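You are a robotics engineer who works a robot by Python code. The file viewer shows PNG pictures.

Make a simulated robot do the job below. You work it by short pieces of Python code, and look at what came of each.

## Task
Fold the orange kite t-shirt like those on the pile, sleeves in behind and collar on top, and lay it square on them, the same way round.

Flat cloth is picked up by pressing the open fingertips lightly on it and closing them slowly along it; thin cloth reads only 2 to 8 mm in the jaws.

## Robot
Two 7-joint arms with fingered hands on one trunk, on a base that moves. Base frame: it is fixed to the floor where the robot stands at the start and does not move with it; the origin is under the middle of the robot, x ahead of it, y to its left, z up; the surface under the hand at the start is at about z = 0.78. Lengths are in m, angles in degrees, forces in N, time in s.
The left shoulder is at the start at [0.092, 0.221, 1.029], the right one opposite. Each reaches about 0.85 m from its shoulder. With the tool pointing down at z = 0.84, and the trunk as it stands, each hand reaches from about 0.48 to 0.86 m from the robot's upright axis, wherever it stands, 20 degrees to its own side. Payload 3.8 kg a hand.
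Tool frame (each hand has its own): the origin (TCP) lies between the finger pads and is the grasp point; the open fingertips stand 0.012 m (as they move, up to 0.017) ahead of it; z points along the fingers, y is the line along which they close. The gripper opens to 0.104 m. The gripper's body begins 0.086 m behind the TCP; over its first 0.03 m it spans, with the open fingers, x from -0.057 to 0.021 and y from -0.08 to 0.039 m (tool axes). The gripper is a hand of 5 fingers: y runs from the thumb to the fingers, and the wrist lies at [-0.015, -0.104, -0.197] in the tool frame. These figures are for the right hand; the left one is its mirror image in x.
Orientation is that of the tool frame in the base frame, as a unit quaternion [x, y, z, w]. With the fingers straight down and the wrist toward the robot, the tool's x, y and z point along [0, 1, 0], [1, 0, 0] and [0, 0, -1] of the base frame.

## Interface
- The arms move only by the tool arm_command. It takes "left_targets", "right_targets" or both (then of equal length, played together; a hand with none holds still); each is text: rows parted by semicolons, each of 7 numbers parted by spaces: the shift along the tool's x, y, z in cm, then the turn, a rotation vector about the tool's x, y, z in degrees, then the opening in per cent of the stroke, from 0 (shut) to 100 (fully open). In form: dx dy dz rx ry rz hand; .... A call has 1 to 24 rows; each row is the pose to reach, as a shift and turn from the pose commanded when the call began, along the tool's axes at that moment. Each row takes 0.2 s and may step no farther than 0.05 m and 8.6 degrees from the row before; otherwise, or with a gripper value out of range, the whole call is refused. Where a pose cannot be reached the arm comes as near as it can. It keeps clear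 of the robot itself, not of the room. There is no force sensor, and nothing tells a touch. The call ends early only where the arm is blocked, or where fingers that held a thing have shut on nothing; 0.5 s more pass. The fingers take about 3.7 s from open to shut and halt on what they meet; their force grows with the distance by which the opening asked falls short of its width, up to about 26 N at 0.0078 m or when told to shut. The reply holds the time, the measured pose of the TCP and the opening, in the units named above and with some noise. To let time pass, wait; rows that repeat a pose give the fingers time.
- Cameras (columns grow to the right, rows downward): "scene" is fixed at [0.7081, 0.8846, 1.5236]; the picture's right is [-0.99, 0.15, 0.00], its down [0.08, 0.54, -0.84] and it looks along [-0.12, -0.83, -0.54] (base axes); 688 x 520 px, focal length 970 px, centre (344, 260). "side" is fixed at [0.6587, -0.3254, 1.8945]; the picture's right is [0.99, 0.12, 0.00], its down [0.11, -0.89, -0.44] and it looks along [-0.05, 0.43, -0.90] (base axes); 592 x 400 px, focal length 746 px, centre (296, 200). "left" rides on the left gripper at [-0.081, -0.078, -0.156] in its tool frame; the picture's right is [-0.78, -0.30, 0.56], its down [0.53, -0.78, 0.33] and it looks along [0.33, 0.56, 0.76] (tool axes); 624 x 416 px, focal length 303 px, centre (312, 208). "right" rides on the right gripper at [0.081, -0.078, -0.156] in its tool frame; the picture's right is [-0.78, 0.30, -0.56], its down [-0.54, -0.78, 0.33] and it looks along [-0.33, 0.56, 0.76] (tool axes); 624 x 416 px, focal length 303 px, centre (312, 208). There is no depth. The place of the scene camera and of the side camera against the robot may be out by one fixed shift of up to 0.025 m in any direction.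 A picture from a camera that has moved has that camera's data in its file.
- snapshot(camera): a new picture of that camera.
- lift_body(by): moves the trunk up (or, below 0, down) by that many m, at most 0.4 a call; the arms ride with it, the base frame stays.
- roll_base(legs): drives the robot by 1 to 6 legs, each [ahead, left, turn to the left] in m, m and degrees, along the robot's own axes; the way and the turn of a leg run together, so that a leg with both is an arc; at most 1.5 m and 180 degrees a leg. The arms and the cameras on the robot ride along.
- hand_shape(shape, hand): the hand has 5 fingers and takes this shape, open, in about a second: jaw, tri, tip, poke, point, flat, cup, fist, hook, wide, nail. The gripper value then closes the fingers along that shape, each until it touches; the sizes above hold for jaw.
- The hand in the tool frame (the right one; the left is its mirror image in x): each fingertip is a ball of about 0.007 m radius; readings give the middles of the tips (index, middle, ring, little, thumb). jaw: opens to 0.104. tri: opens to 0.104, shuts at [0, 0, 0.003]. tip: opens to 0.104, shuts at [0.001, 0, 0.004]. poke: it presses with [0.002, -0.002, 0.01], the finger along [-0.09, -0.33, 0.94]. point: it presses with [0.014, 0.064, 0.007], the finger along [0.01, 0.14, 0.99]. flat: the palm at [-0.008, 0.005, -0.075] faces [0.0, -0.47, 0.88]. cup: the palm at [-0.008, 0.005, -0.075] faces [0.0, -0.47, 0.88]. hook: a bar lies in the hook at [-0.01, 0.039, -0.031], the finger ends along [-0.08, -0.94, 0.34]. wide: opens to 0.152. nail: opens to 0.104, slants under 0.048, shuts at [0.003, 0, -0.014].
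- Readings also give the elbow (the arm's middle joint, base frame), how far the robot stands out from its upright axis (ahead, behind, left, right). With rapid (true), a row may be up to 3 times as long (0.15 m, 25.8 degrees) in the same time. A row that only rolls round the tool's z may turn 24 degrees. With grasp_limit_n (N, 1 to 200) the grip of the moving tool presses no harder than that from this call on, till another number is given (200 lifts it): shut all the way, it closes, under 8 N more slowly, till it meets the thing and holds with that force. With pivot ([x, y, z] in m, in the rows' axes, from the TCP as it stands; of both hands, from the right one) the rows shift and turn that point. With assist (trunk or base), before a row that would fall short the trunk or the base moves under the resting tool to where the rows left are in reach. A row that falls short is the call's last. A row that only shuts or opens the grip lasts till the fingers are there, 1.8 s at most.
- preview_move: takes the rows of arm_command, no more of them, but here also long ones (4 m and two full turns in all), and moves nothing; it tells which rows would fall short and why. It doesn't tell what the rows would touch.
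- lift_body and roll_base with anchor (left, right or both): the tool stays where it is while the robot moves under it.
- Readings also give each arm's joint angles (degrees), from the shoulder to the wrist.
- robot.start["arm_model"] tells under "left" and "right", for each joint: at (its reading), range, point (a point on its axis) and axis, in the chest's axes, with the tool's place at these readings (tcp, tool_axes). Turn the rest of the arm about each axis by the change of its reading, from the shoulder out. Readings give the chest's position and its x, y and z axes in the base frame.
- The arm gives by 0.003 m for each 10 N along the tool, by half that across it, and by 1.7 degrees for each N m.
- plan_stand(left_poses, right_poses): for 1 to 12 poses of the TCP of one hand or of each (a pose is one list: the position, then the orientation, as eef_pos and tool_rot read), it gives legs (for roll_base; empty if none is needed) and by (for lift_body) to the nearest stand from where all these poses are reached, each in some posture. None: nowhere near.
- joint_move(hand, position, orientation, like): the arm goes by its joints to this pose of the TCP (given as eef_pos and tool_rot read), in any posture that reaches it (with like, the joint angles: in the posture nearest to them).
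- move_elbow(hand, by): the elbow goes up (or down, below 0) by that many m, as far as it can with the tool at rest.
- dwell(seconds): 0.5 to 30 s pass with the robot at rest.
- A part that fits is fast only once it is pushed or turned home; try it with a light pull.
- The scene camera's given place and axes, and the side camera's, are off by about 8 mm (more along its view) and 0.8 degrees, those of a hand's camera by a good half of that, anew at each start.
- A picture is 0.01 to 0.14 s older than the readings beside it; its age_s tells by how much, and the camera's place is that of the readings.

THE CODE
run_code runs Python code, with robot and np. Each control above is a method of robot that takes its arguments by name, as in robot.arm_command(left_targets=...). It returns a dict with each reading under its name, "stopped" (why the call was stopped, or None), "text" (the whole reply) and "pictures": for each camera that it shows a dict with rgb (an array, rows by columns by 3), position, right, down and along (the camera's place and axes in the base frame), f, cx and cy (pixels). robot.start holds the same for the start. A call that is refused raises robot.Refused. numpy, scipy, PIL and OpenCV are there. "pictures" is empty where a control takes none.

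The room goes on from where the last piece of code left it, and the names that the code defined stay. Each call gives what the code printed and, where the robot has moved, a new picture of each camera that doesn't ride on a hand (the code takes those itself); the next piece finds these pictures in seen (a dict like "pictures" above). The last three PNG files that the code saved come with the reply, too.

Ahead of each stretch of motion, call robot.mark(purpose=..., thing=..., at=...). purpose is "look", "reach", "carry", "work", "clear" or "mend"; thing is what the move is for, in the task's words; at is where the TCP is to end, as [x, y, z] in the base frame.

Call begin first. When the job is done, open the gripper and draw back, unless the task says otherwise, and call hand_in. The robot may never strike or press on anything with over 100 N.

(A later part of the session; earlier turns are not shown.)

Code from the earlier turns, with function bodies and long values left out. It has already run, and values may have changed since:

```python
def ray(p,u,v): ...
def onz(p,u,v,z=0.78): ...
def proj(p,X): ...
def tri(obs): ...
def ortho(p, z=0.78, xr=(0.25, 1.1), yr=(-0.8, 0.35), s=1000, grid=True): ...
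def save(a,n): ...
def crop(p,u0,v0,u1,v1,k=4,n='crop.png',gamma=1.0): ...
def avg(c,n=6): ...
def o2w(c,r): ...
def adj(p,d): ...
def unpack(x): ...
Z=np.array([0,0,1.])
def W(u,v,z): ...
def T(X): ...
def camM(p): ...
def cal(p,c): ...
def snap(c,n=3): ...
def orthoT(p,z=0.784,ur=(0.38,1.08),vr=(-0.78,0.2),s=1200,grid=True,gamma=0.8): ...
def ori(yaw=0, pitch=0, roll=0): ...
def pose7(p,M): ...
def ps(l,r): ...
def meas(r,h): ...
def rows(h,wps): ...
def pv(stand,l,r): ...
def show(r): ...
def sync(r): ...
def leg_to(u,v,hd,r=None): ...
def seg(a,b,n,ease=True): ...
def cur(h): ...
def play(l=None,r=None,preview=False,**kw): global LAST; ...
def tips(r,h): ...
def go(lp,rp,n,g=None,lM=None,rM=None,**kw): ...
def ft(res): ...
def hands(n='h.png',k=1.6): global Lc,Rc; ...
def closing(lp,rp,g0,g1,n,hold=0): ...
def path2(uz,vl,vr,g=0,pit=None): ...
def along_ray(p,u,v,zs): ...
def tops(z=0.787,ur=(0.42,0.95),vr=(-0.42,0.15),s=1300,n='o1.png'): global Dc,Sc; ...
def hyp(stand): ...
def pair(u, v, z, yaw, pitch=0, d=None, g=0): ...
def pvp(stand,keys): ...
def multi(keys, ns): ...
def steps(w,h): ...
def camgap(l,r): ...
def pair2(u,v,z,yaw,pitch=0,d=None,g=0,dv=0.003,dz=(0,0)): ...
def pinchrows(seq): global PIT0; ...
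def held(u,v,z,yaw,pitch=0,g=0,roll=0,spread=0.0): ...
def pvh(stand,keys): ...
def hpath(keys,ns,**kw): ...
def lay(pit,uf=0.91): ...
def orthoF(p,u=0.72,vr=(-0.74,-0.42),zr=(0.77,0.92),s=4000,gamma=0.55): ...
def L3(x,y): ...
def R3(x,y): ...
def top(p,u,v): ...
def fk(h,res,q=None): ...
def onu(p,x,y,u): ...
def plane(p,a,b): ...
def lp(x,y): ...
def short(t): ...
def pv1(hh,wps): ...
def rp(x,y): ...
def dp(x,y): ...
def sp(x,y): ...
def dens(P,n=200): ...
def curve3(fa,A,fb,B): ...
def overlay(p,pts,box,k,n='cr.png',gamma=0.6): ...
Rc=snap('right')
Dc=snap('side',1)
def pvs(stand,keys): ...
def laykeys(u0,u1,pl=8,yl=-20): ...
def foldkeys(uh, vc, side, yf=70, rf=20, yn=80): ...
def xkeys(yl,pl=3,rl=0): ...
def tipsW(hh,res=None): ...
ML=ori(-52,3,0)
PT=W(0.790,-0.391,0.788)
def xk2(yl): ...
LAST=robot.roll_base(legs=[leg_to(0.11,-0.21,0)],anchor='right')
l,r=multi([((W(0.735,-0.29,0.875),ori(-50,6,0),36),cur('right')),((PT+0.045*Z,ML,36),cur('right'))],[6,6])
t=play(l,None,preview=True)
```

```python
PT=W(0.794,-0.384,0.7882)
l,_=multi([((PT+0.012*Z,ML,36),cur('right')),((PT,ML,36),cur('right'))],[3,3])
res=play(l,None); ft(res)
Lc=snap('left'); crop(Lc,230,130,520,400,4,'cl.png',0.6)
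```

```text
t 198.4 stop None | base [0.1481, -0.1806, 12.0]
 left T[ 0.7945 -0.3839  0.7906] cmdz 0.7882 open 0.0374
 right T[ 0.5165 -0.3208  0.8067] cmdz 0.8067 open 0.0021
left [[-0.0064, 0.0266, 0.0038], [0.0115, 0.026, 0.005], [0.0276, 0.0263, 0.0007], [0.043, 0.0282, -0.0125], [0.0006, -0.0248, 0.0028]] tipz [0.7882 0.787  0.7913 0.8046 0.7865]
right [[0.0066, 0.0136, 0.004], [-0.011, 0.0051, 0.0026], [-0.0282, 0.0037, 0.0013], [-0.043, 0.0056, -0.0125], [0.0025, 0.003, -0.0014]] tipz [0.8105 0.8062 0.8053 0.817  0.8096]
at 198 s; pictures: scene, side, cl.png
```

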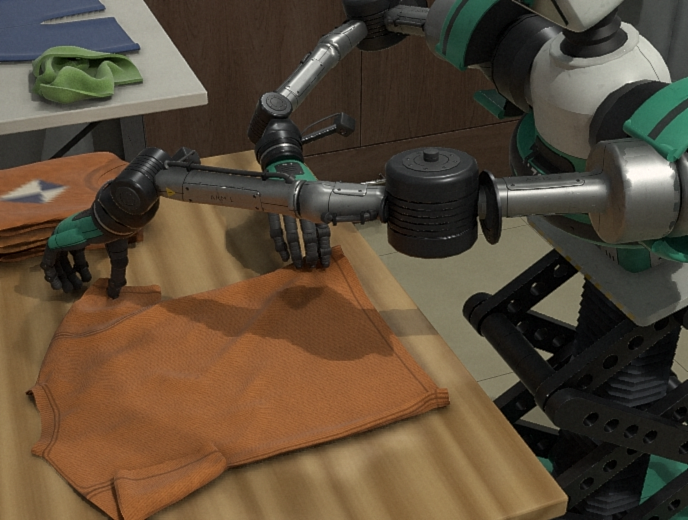

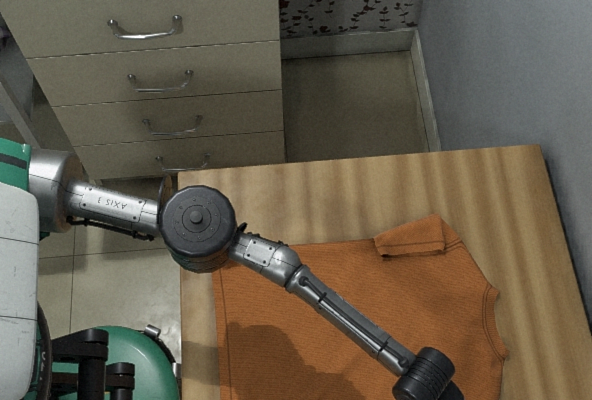

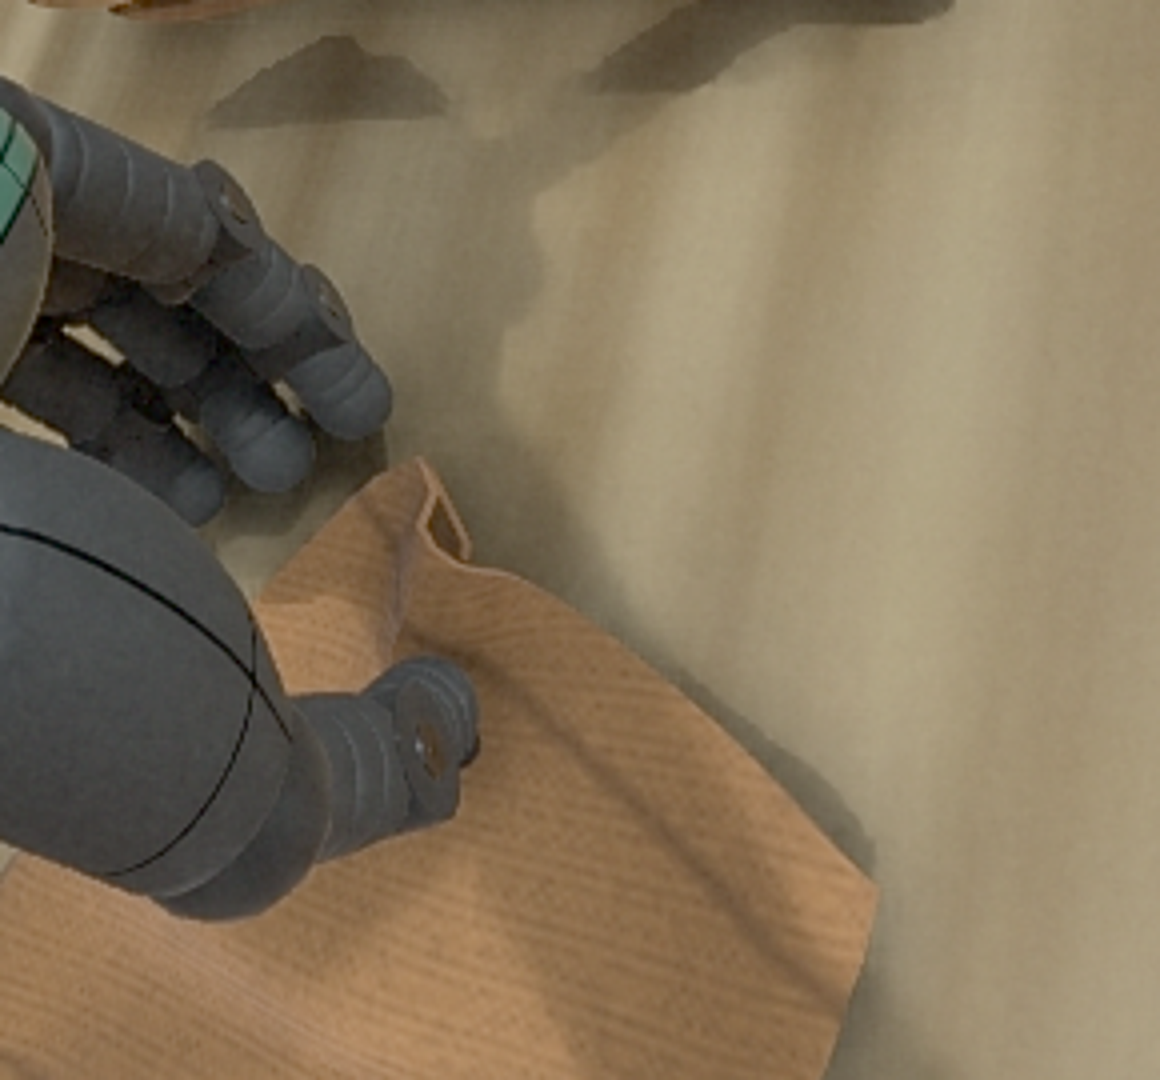

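```python
y_=ML[:,1].copy(); y_[2]=0
l,_=multi([((PT+0.0006*Z-0.002*y_,ori(-52,1.5,0),24),cur('right')),((PT+0.0006*Z-0.004*y_,ori(-52,3,0),10),cur('right')),((PT+0.001*Z-0.005*y_,ori(-52,5,0),0),cur('right'))],[4,5,4])
l+=[l[-1]]*2
l+=seg(l[-1],(W(0.792,-0.362,0.825),ori(-52,5,0),0),4)
res=play(l,None); ft(res)
Lc=snap('left'); crop(Lc,230,130,520,400,4,'cl.png',0.6); Sc=snap('scene'); crop(Sc,20,200,220,350,6,'s.png',0.7)
```

```text
t 202.7 stop None | base [0.1481, -0.1806, 12.0]
 left T[ 0.7926 -0.362   0.8251] cmdz 0.8250 open 0.0000
 right T[ 0.517  -0.3212  0.8063] cmdz 0.8067 open 0.0024
left [[-0.0017, 0.0137, 0.005], [0.01, -0.0022, 0.0002], [0.0273, 0.0023, -0.0001], [0.0415, 0.0038, -0.0122], [-0.0029, 0.0038, -0.0009]] tipz [0.8213 0.8247 0.8254 0.8376 0.8263]
right [[0.0066, 0.0136, 0.004], [-0.011, 0.0051, 0.0026], [-0.0282, 0.0037, 0.0013], [-0.043, 0.0056, -0.0125], [0.0025, 0.003, -0.0014]] tipz [0.8101 0.8057 0.8048 0.8166 0.8092]
at 203 s; pictures: scene, side, cl.png, s.png
```

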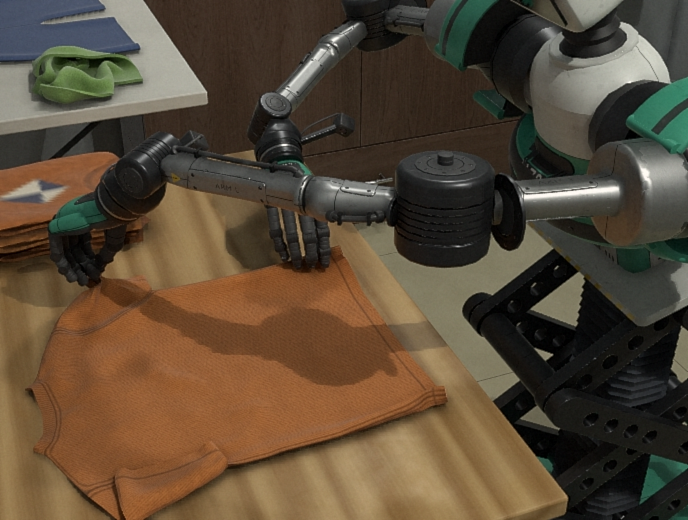

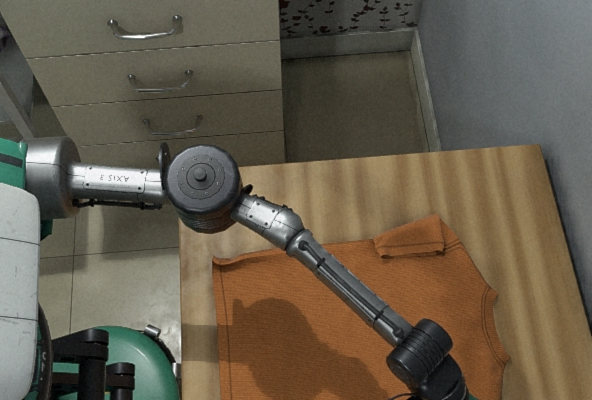

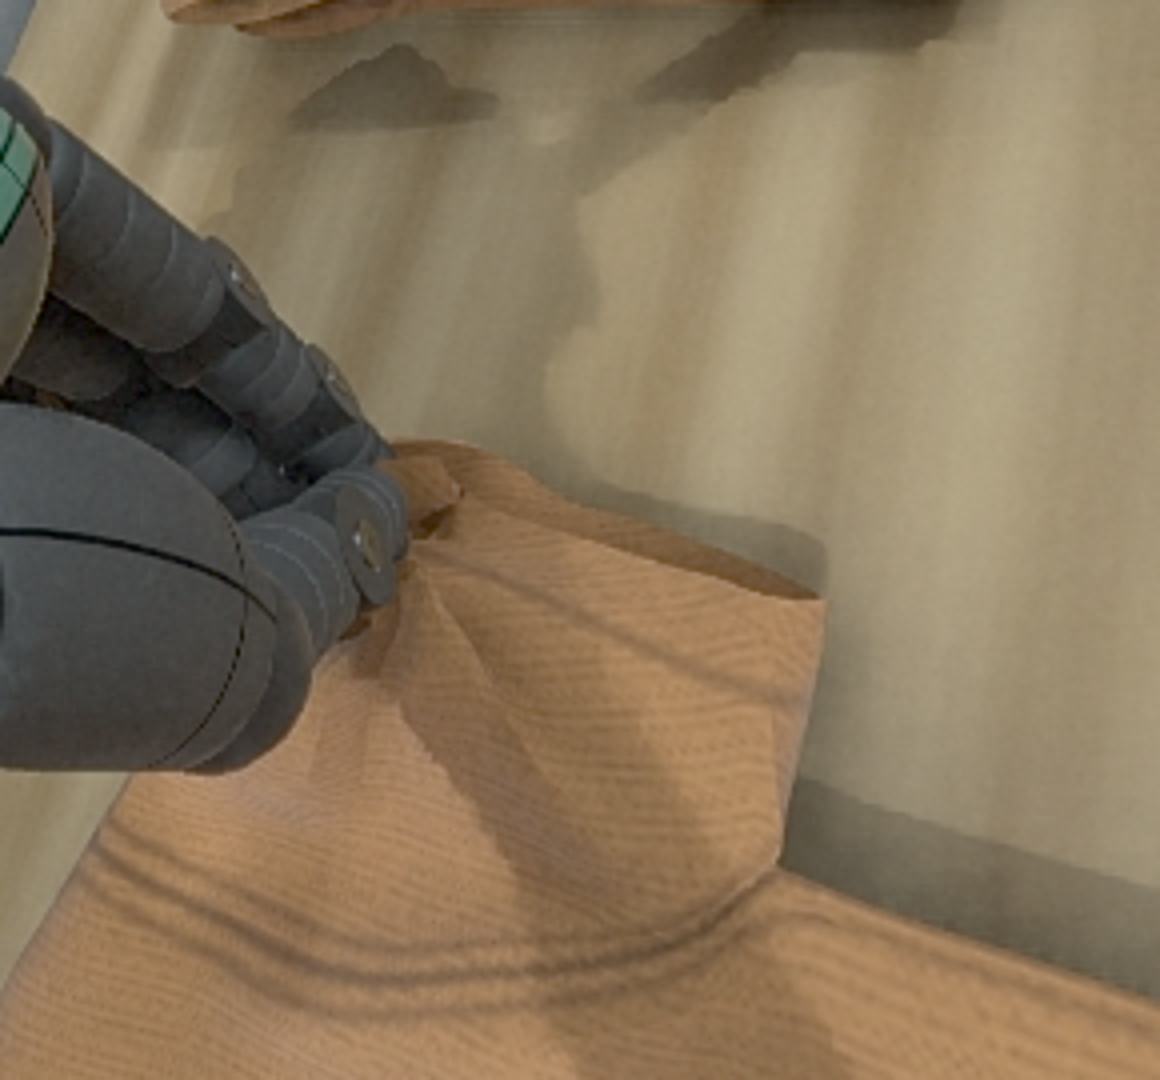

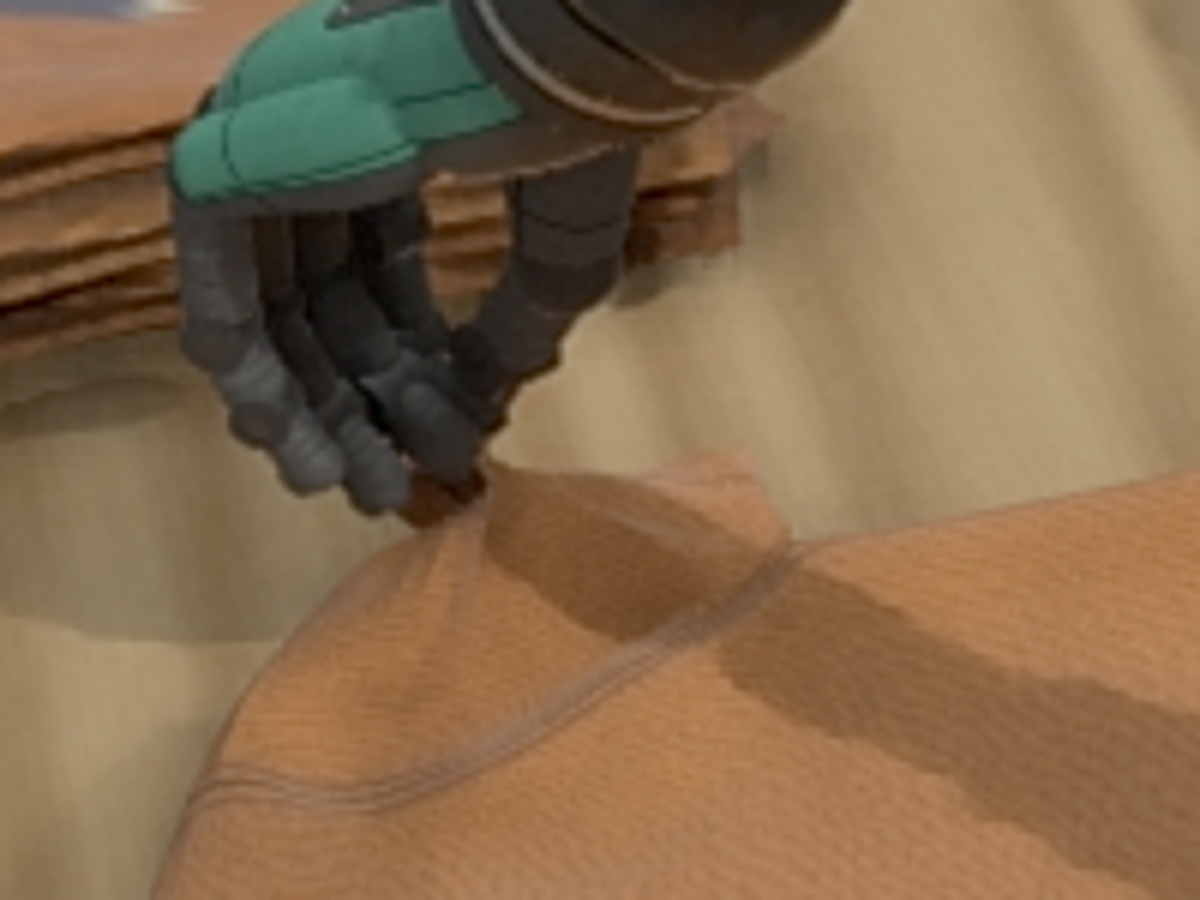

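```python
tops(0.787,(0.42,0.96),(-0.47,0.12),1300)
```

```text
at 203 s; pictures: o1.png
```

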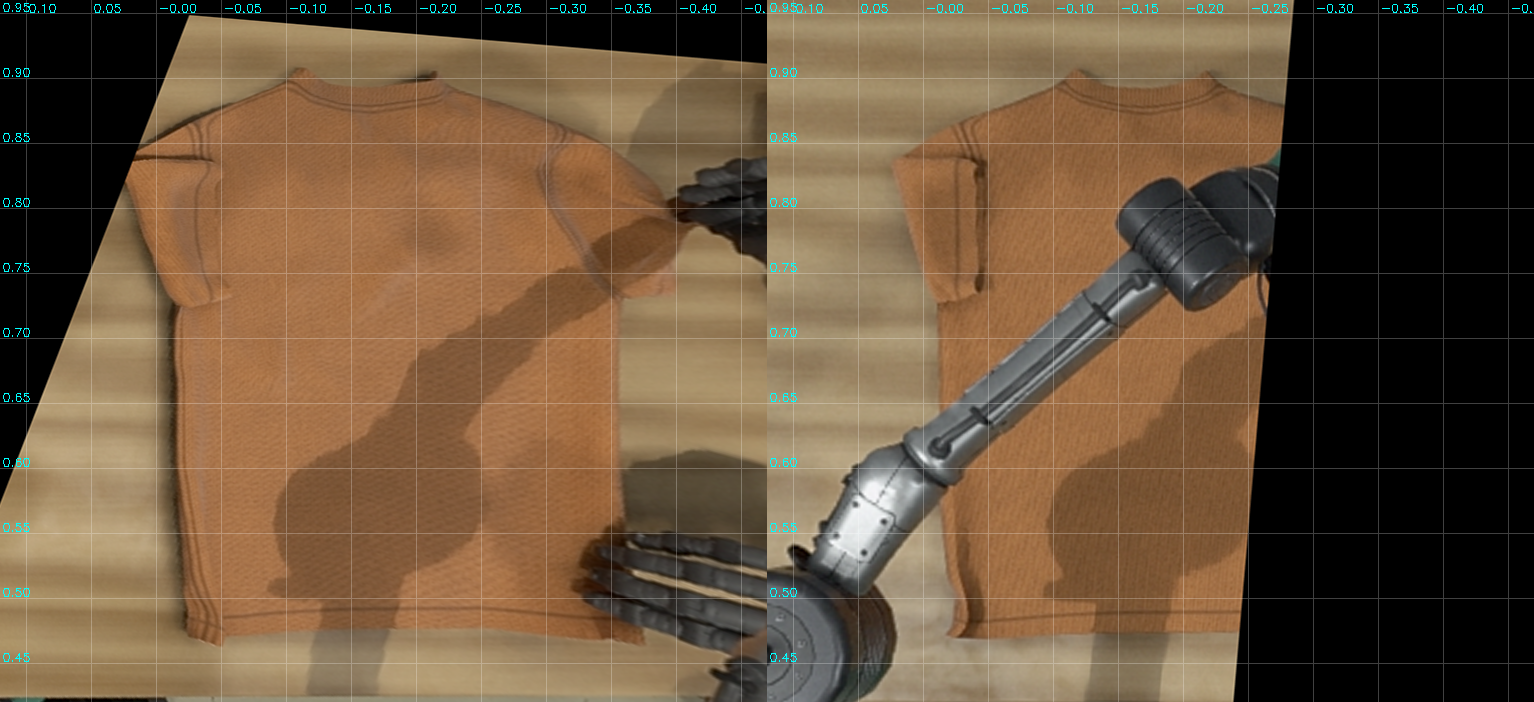

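```python
ks=[((W(0.791,-0.318,0.872),ori(-54,6,0),0),(W(0.517,-0.298,0.835),ori(84,20,-2),0)),
    ((W(0.790,-0.255,0.908),ori(-58,10,0),0),(W(0.517,-0.262,0.853),ori(88,6,0),0)),
    ((W(0.790,-0.180,0.875),ori(-62,16,0),0),(W(0.517,-0.226,0.838),ori(88,-8,0),0)),
    ((W(0.790,-0.134,0.815),ori(-65,22,0),0),(W(0.517,-0.208,0.810),ori(88,-15,0),0))]
l,r=multi(ks,[4,4,5,6]); print(camgap(l,r)); t=play(l,r,preview=True)
if 'every row' in t:
    robot.mark(purpose='work',thing='orange kite t-shirt (fold the right side and sleeve onto the back)',at=[float(x) for x in ks[-1][0][0]])
    res=play(l,r); tops(0.795,(0.42,0.96),(-0.42,0.12),1300); hands()
```

```text
0.27807521004985397
every row is in reach
t 207.1 stop None | base [0.1481, -0.1806, 12.0]
 left T[ 0.7904 -0.1339  0.8146] cmdz 0.8150 open 0.0000
 right T[ 0.5171 -0.2082  0.8101] cmdz 0.8100 open 0.0024
at 207 s; pictures: scene, side, o1.png, h.png
```

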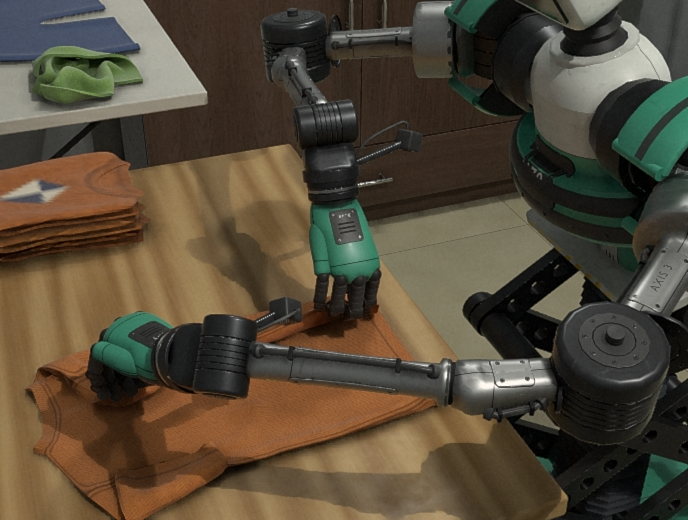

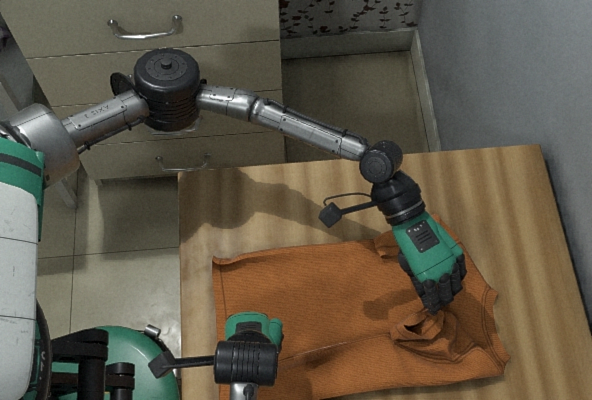

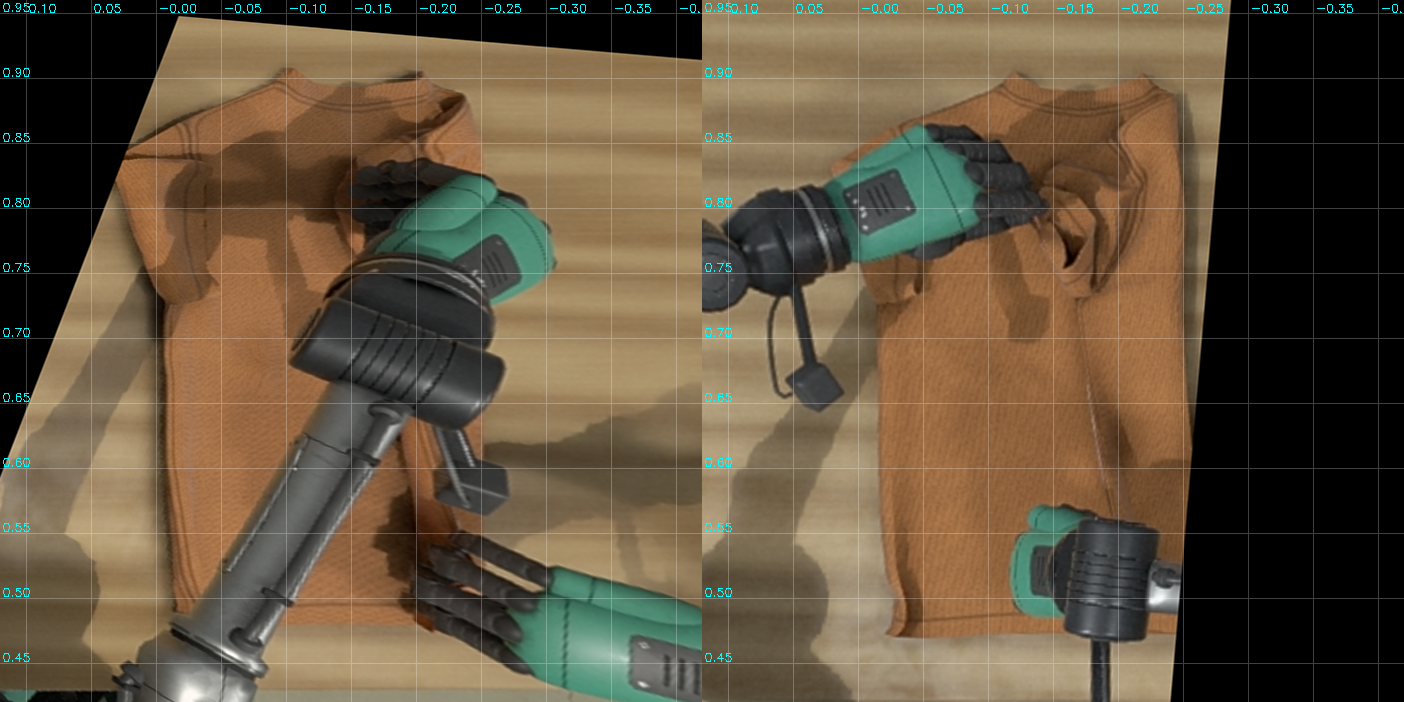

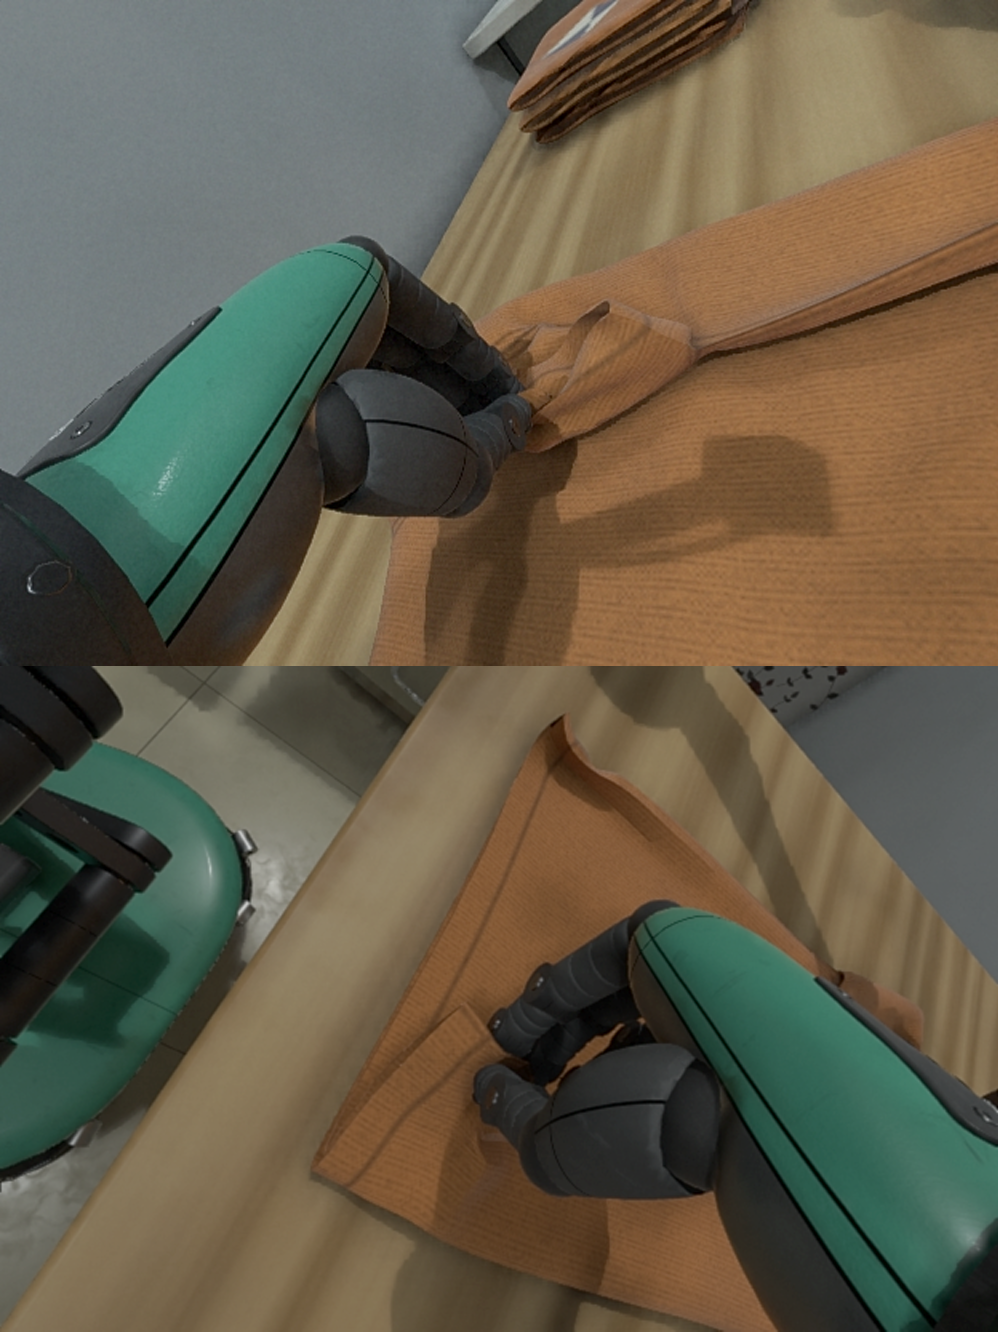

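```python
crop(Dc,350,270,530,400,7,'c2.png',0.7)
save(np.hstack([orthoT(Rc,0.787,(0.44,0.66),(-0.32,-0.1),2500),orthoT(Lc,0.792,(0.62,0.84),(-0.32,-0.1),2500)]),'o2.png')
crop(Sc,10,290,200,450,6,'s.png',0.7)
```

```text
Traceback (most recent call last):
  File "code114", line 2, in <module>
    save(np.hstack([orthoT(Rc,0.787,(0.44,0.66),(-0.32,-0.1),2500),orthoT(Lc,0.792,(0.62,0.84),(-0.32,-0.1),2500)]),'o2.png')
         ~~~~~~~~~^^^^^^^^^^^^^^^^^^^^^^^^^^^^^^^^^^^^^^^^^^^^^^^^^^^^^^^^^^^^^^^^^^^^^^^^^^^^^^^^^^^^^^^^^^^^^^^^^
ValueError: all the input array dimensions except for the concatenation axis must match exactly, but along dimension 0, the array at index 0 has size 550 and the array at index 1 has size 549
at 207 s; pictures: c2.png
```

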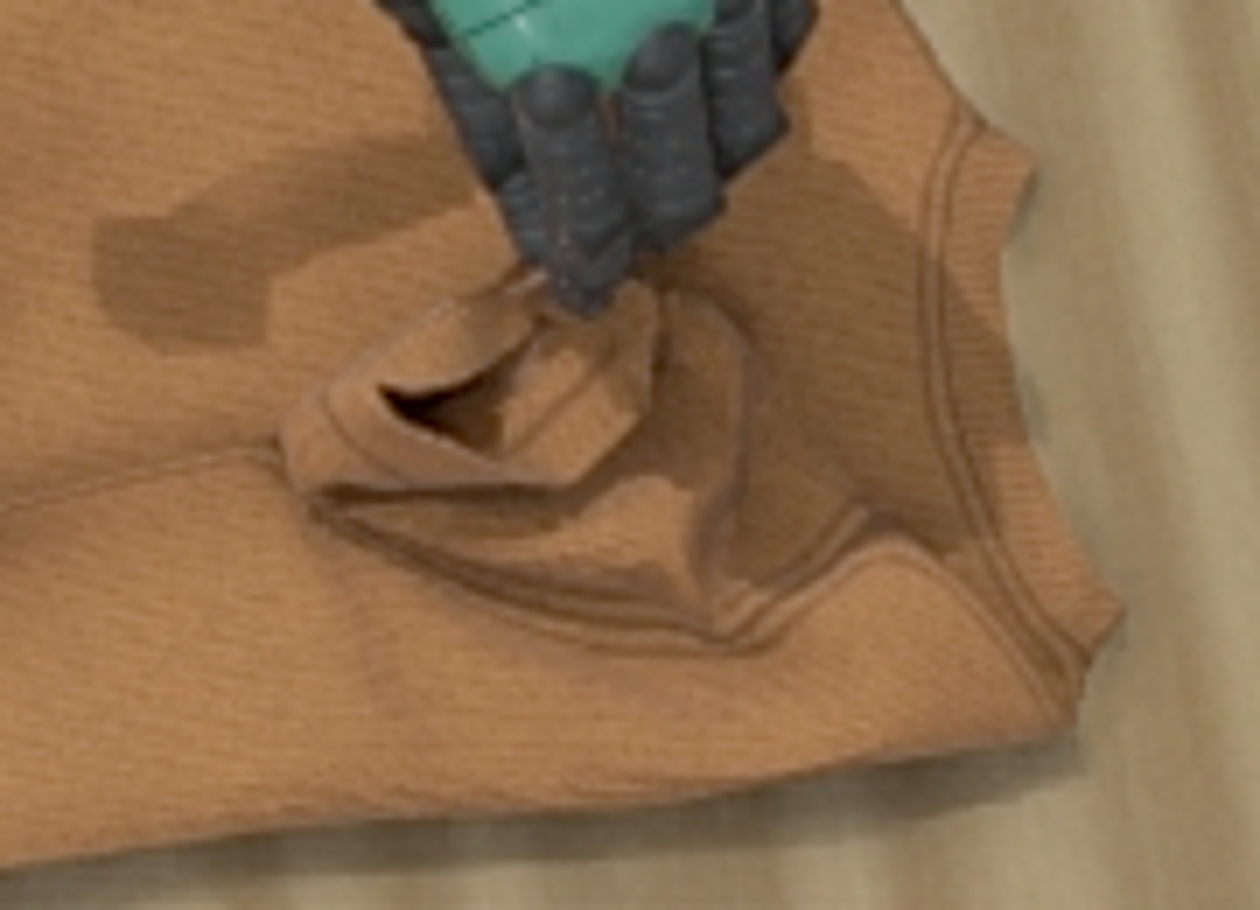

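```python
for px in [(312,1170),(450,1228),(600,1285),(745,1330)]: print(np.round(T(onz(Rc,px[0]/1.6,(px[1]-666)/1.6,0.788)),3))
print('left corner',np.round(T(onz(Rc,563/1.6,(715-666)/1.6,0.80)),3))
save(orthoT(Rc,0.787,(0.44,0.70),(-0.32,0.02),2500),'o2.png')
```

```text
[ 0.472 -0.261  0.788]
[ 0.531 -0.261  0.788]
[ 0.614 -0.259  0.788]
[ 0.72  -0.252  0.788]
left corner [ 0.471 -0.03   0.8  ]
at 207 s; pictures: o2.png
```

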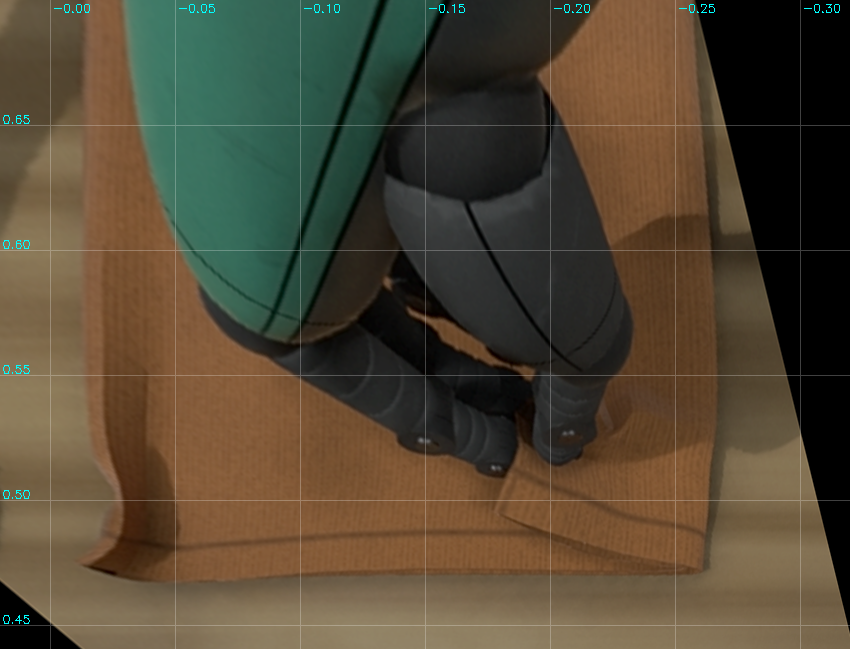

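```python
ks=[((W(0.780,-0.132,0.824),ori(-78,48,0),0),(W(0.516,-0.207,0.810),ori(88,-15,0),0)),
    ((W(0.780,-0.122,0.826),ori(-80,50,0),14),(W(0.516,-0.200,0.813),ori(88,-13,0),14)),
    ((W(0.780,-0.095,0.835),ori(-80,48,0),28),(W(0.516,-0.192,0.825),ori(88,-8,0),28)),
    ((W(0.785,-0.04,0.88),ori(-75,25,0),36),(W(0.52,-0.17,0.88),ori(85,0,0),36))]
l,r=multi(ks,[5,4,3,5]); print(camgap(l,r)); t=play(l,r,preview=True)
if 'every row' in t:
    robot.mark(purpose='clear',thing='orange kite t-shirt (right side)',at=[float(x) for x in ks[-1][0][0]])
    res=play(l,r); tops(0.795,(0.42,0.96),(-0.42,0.12),1300); hands(); crop(Dc,350,200,530,400,6,'c2.png',0.7)
```

```text
0.3107514467758832
every row is in reach
t 211.1 stop None | base [0.148, -0.1806, 12.0]
 left T[ 0.7853 -0.0392  0.8798] cmdz 0.8800 open 0.0360
 right T[ 0.52   -0.1704  0.8802] cmdz 0.8800 open 0.0350
at 211 s; pictures: scene, side, o1.png, h.png, c2.png
```

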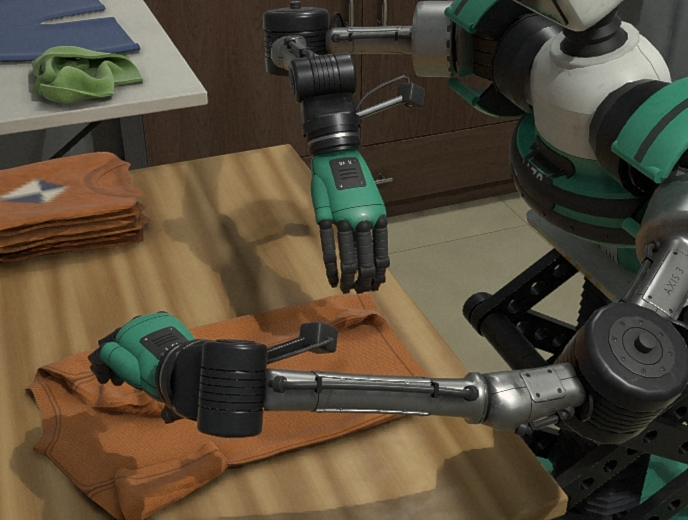

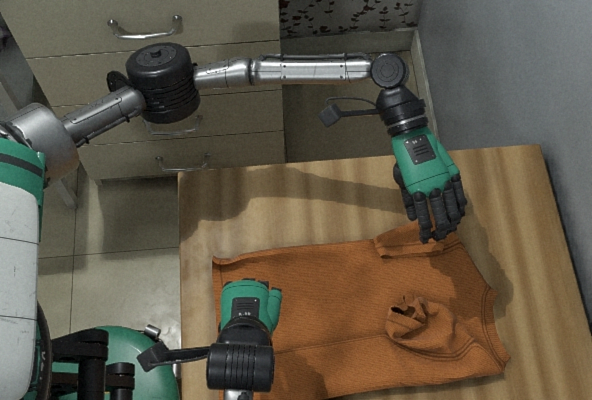

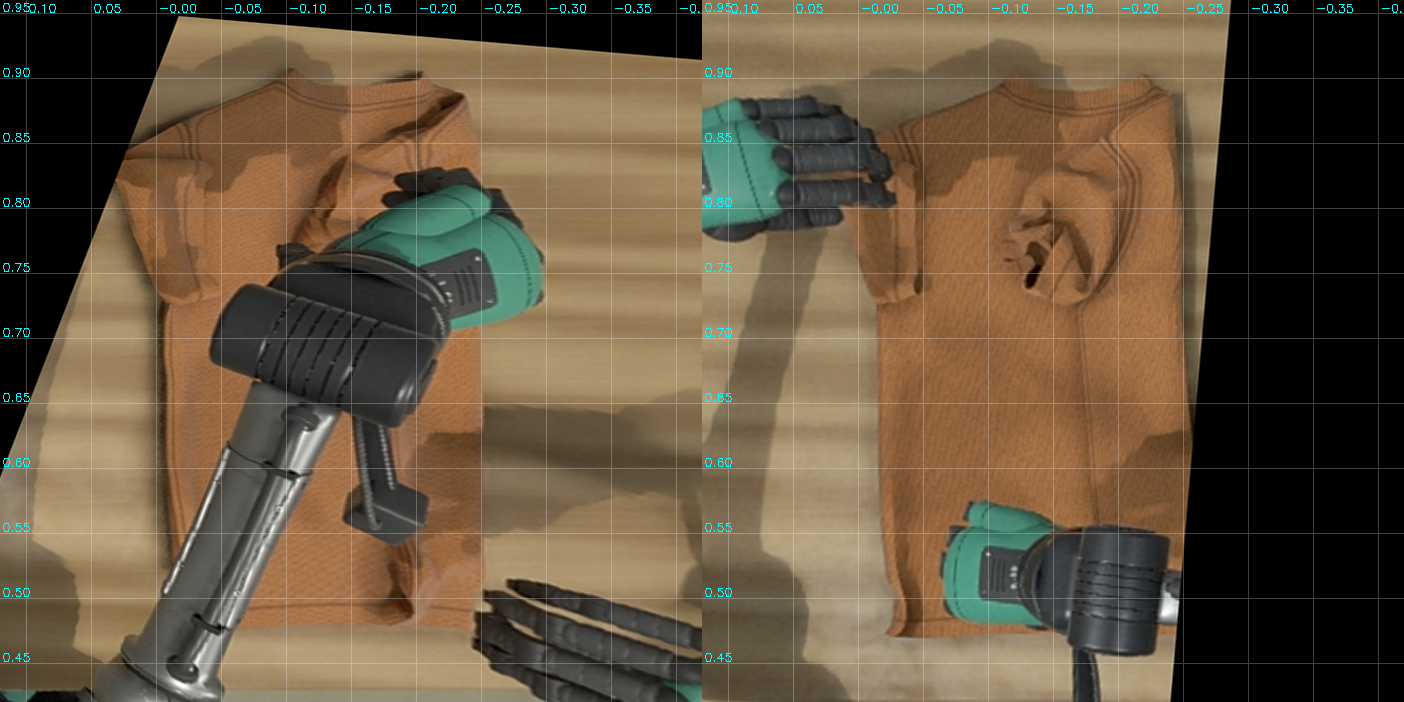

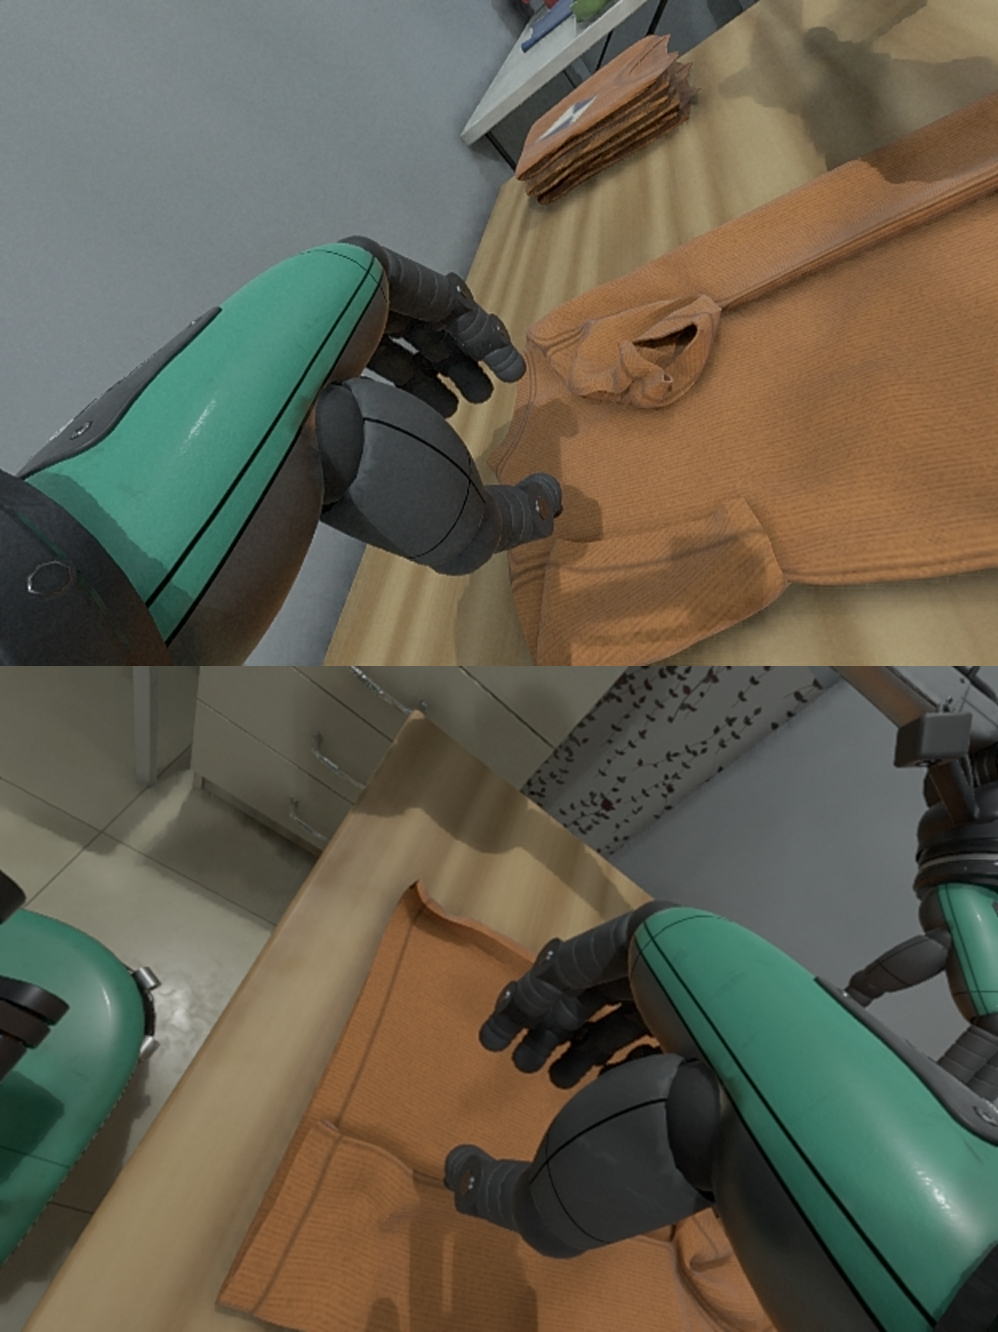

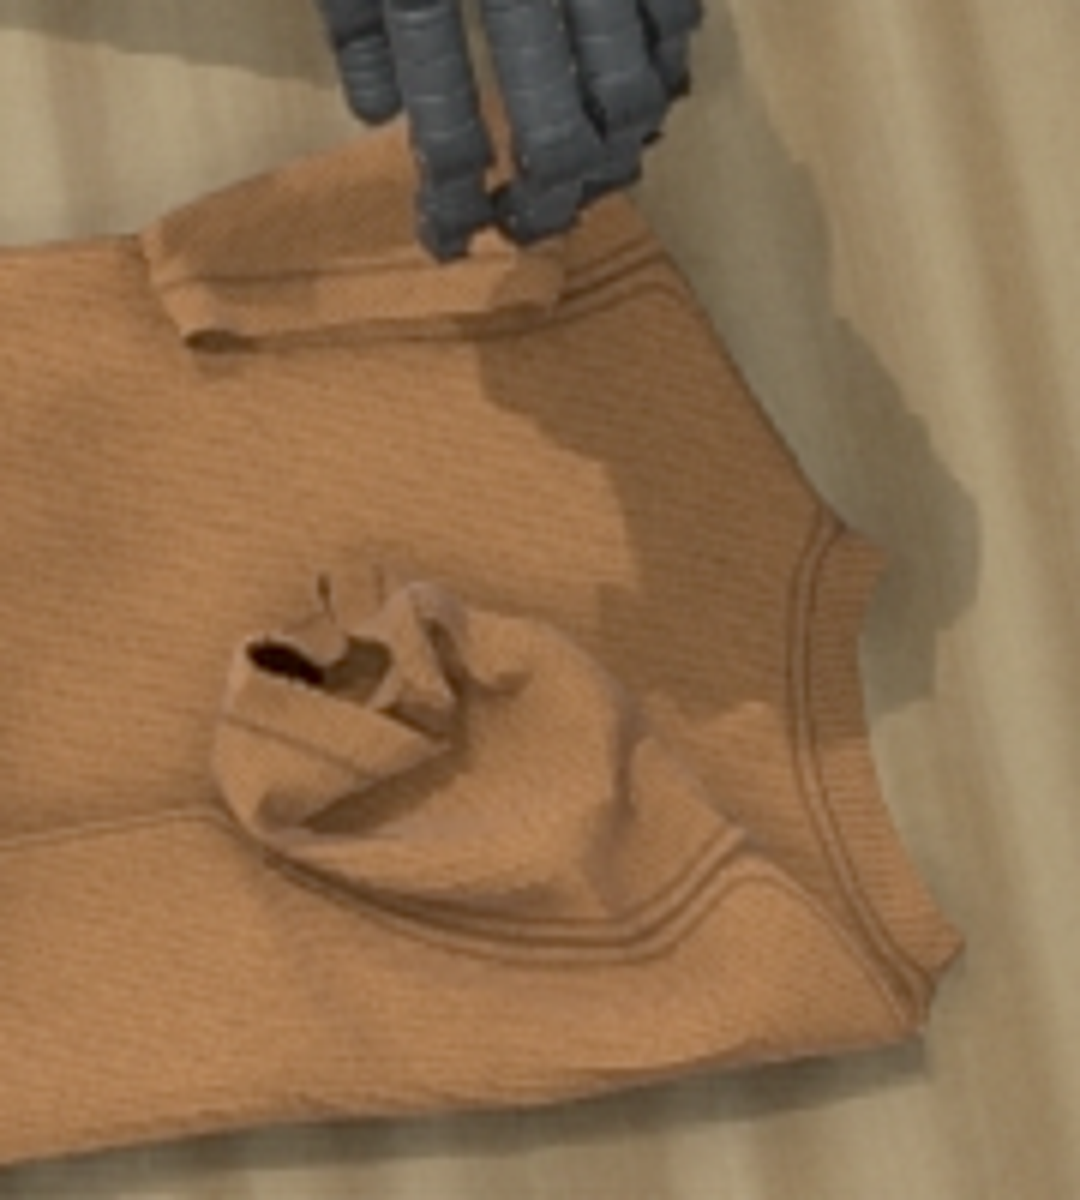

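```python
Lc=snap('left',5); Dc=snap('side',5)
crop(Lc,330,170,470,270,9,'cl.png',0.8); crop(Dc,378,285,488,365,11,'c2.png',0.8)
```

```text
at 211 s; pictures: cl.png, c2.png
```

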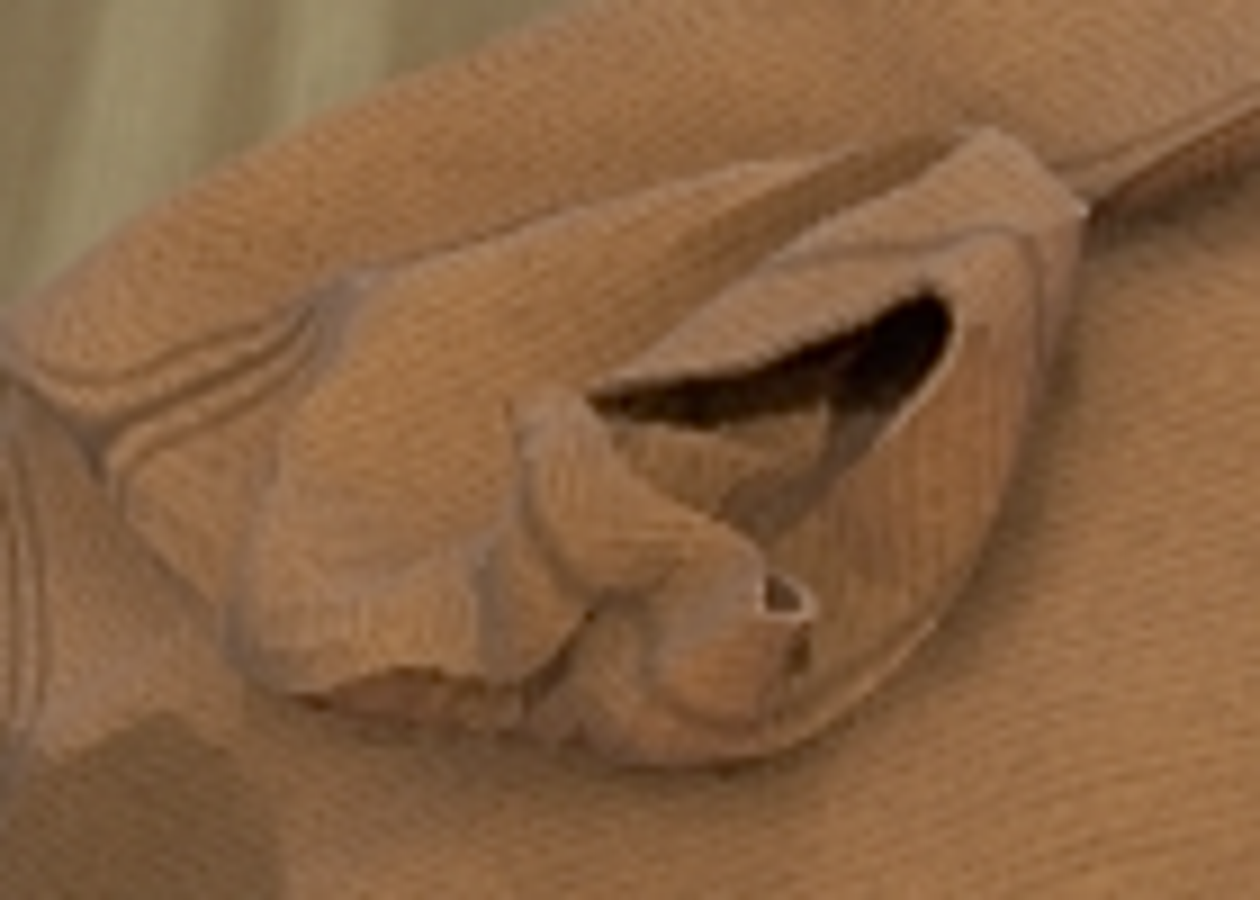

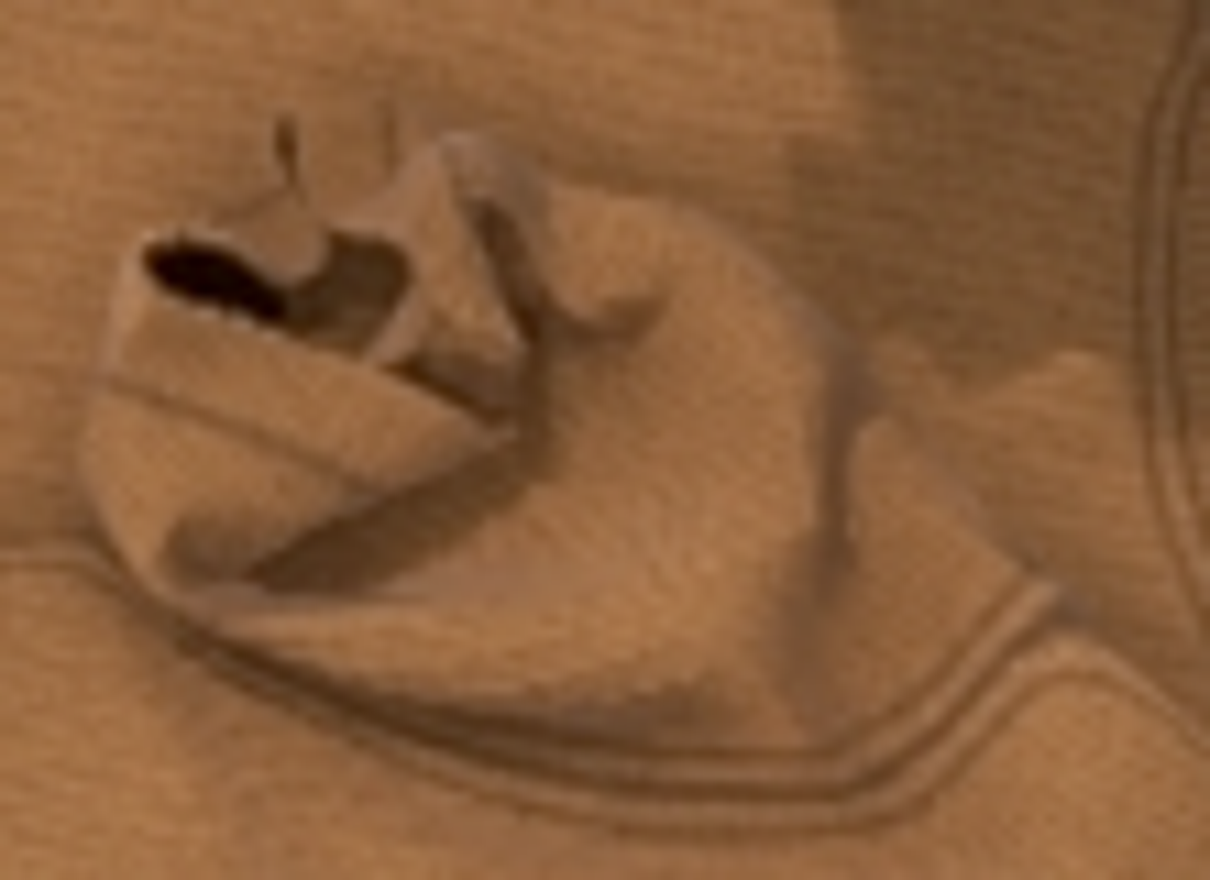

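```python
def lp(x,y): return (Lc,330+(x+.5)/9-.5,170+(y+.5)/9-.5)
def dp(x,y): return (Dc,378+(x+.5)/11-.5,285+(y+.5)/11-.5)
for n,a,b in [('shoulder seam',(100,440),(1065,610)),('lower corner',(945,295),(145,250)),('armpit',(1090,200),(90,545)),('ridge top',(560,400),(380,355)),('ridge top b',(520,405),(525,355)),('pleat',(790,600),(340,110)),('pleat b',(760,560),(400,235)),('bulge',(290,690),(690,210))]:
    X,e=tri([lp(*a),dp(*b)]); print(n,np.round(T(X),3),e)
```

```text
shoulder seam [ 0.854 -0.19   0.788] [array([-2.5,  1. ]), array([-2. ,  1.1])]
lower corner [ 0.733 -0.133  0.806] [array([-4.3,  1.3]), array([-2.4,  0.6])]
armpit [ 0.724 -0.167  0.782] [array([-3.6,  1.1]), array([-2.2,  0.4])]
ridge top [ 0.771 -0.147  0.8  ] [array([ 3. , -1.1]), array([ 1.9, -0.7])]
ridge top b [ 0.784 -0.151  0.799] [array([-3.8,  1.3]), array([-2.5,  1. ])]
pleat [ 0.761 -0.113  0.795] [array([-8.7,  2.6]), array([-4.8,  1.6])]
pleat b [ 0.768 -0.129  0.785] [array([-8.4,  2.5]), array([-5. ,  1.7])]
bulge [ 0.815 -0.129  0.79 ] [array([-0.7,  0.2]), array([-0.4,  0.2])]
at 211 s; pictures: none, as the robot has not moved
```

```python
Sc=snap('scene',4)
crop(Sc,95,430,245,520,8,'s.png',0.8); crop(Lc,320,290,520,416,6,'cl.png',0.8); crop(Dc,365,205,475,275,10,'c2.png',0.8)
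```

```text
at 211 s; pictures: s.png, cl.png, c2.png
```

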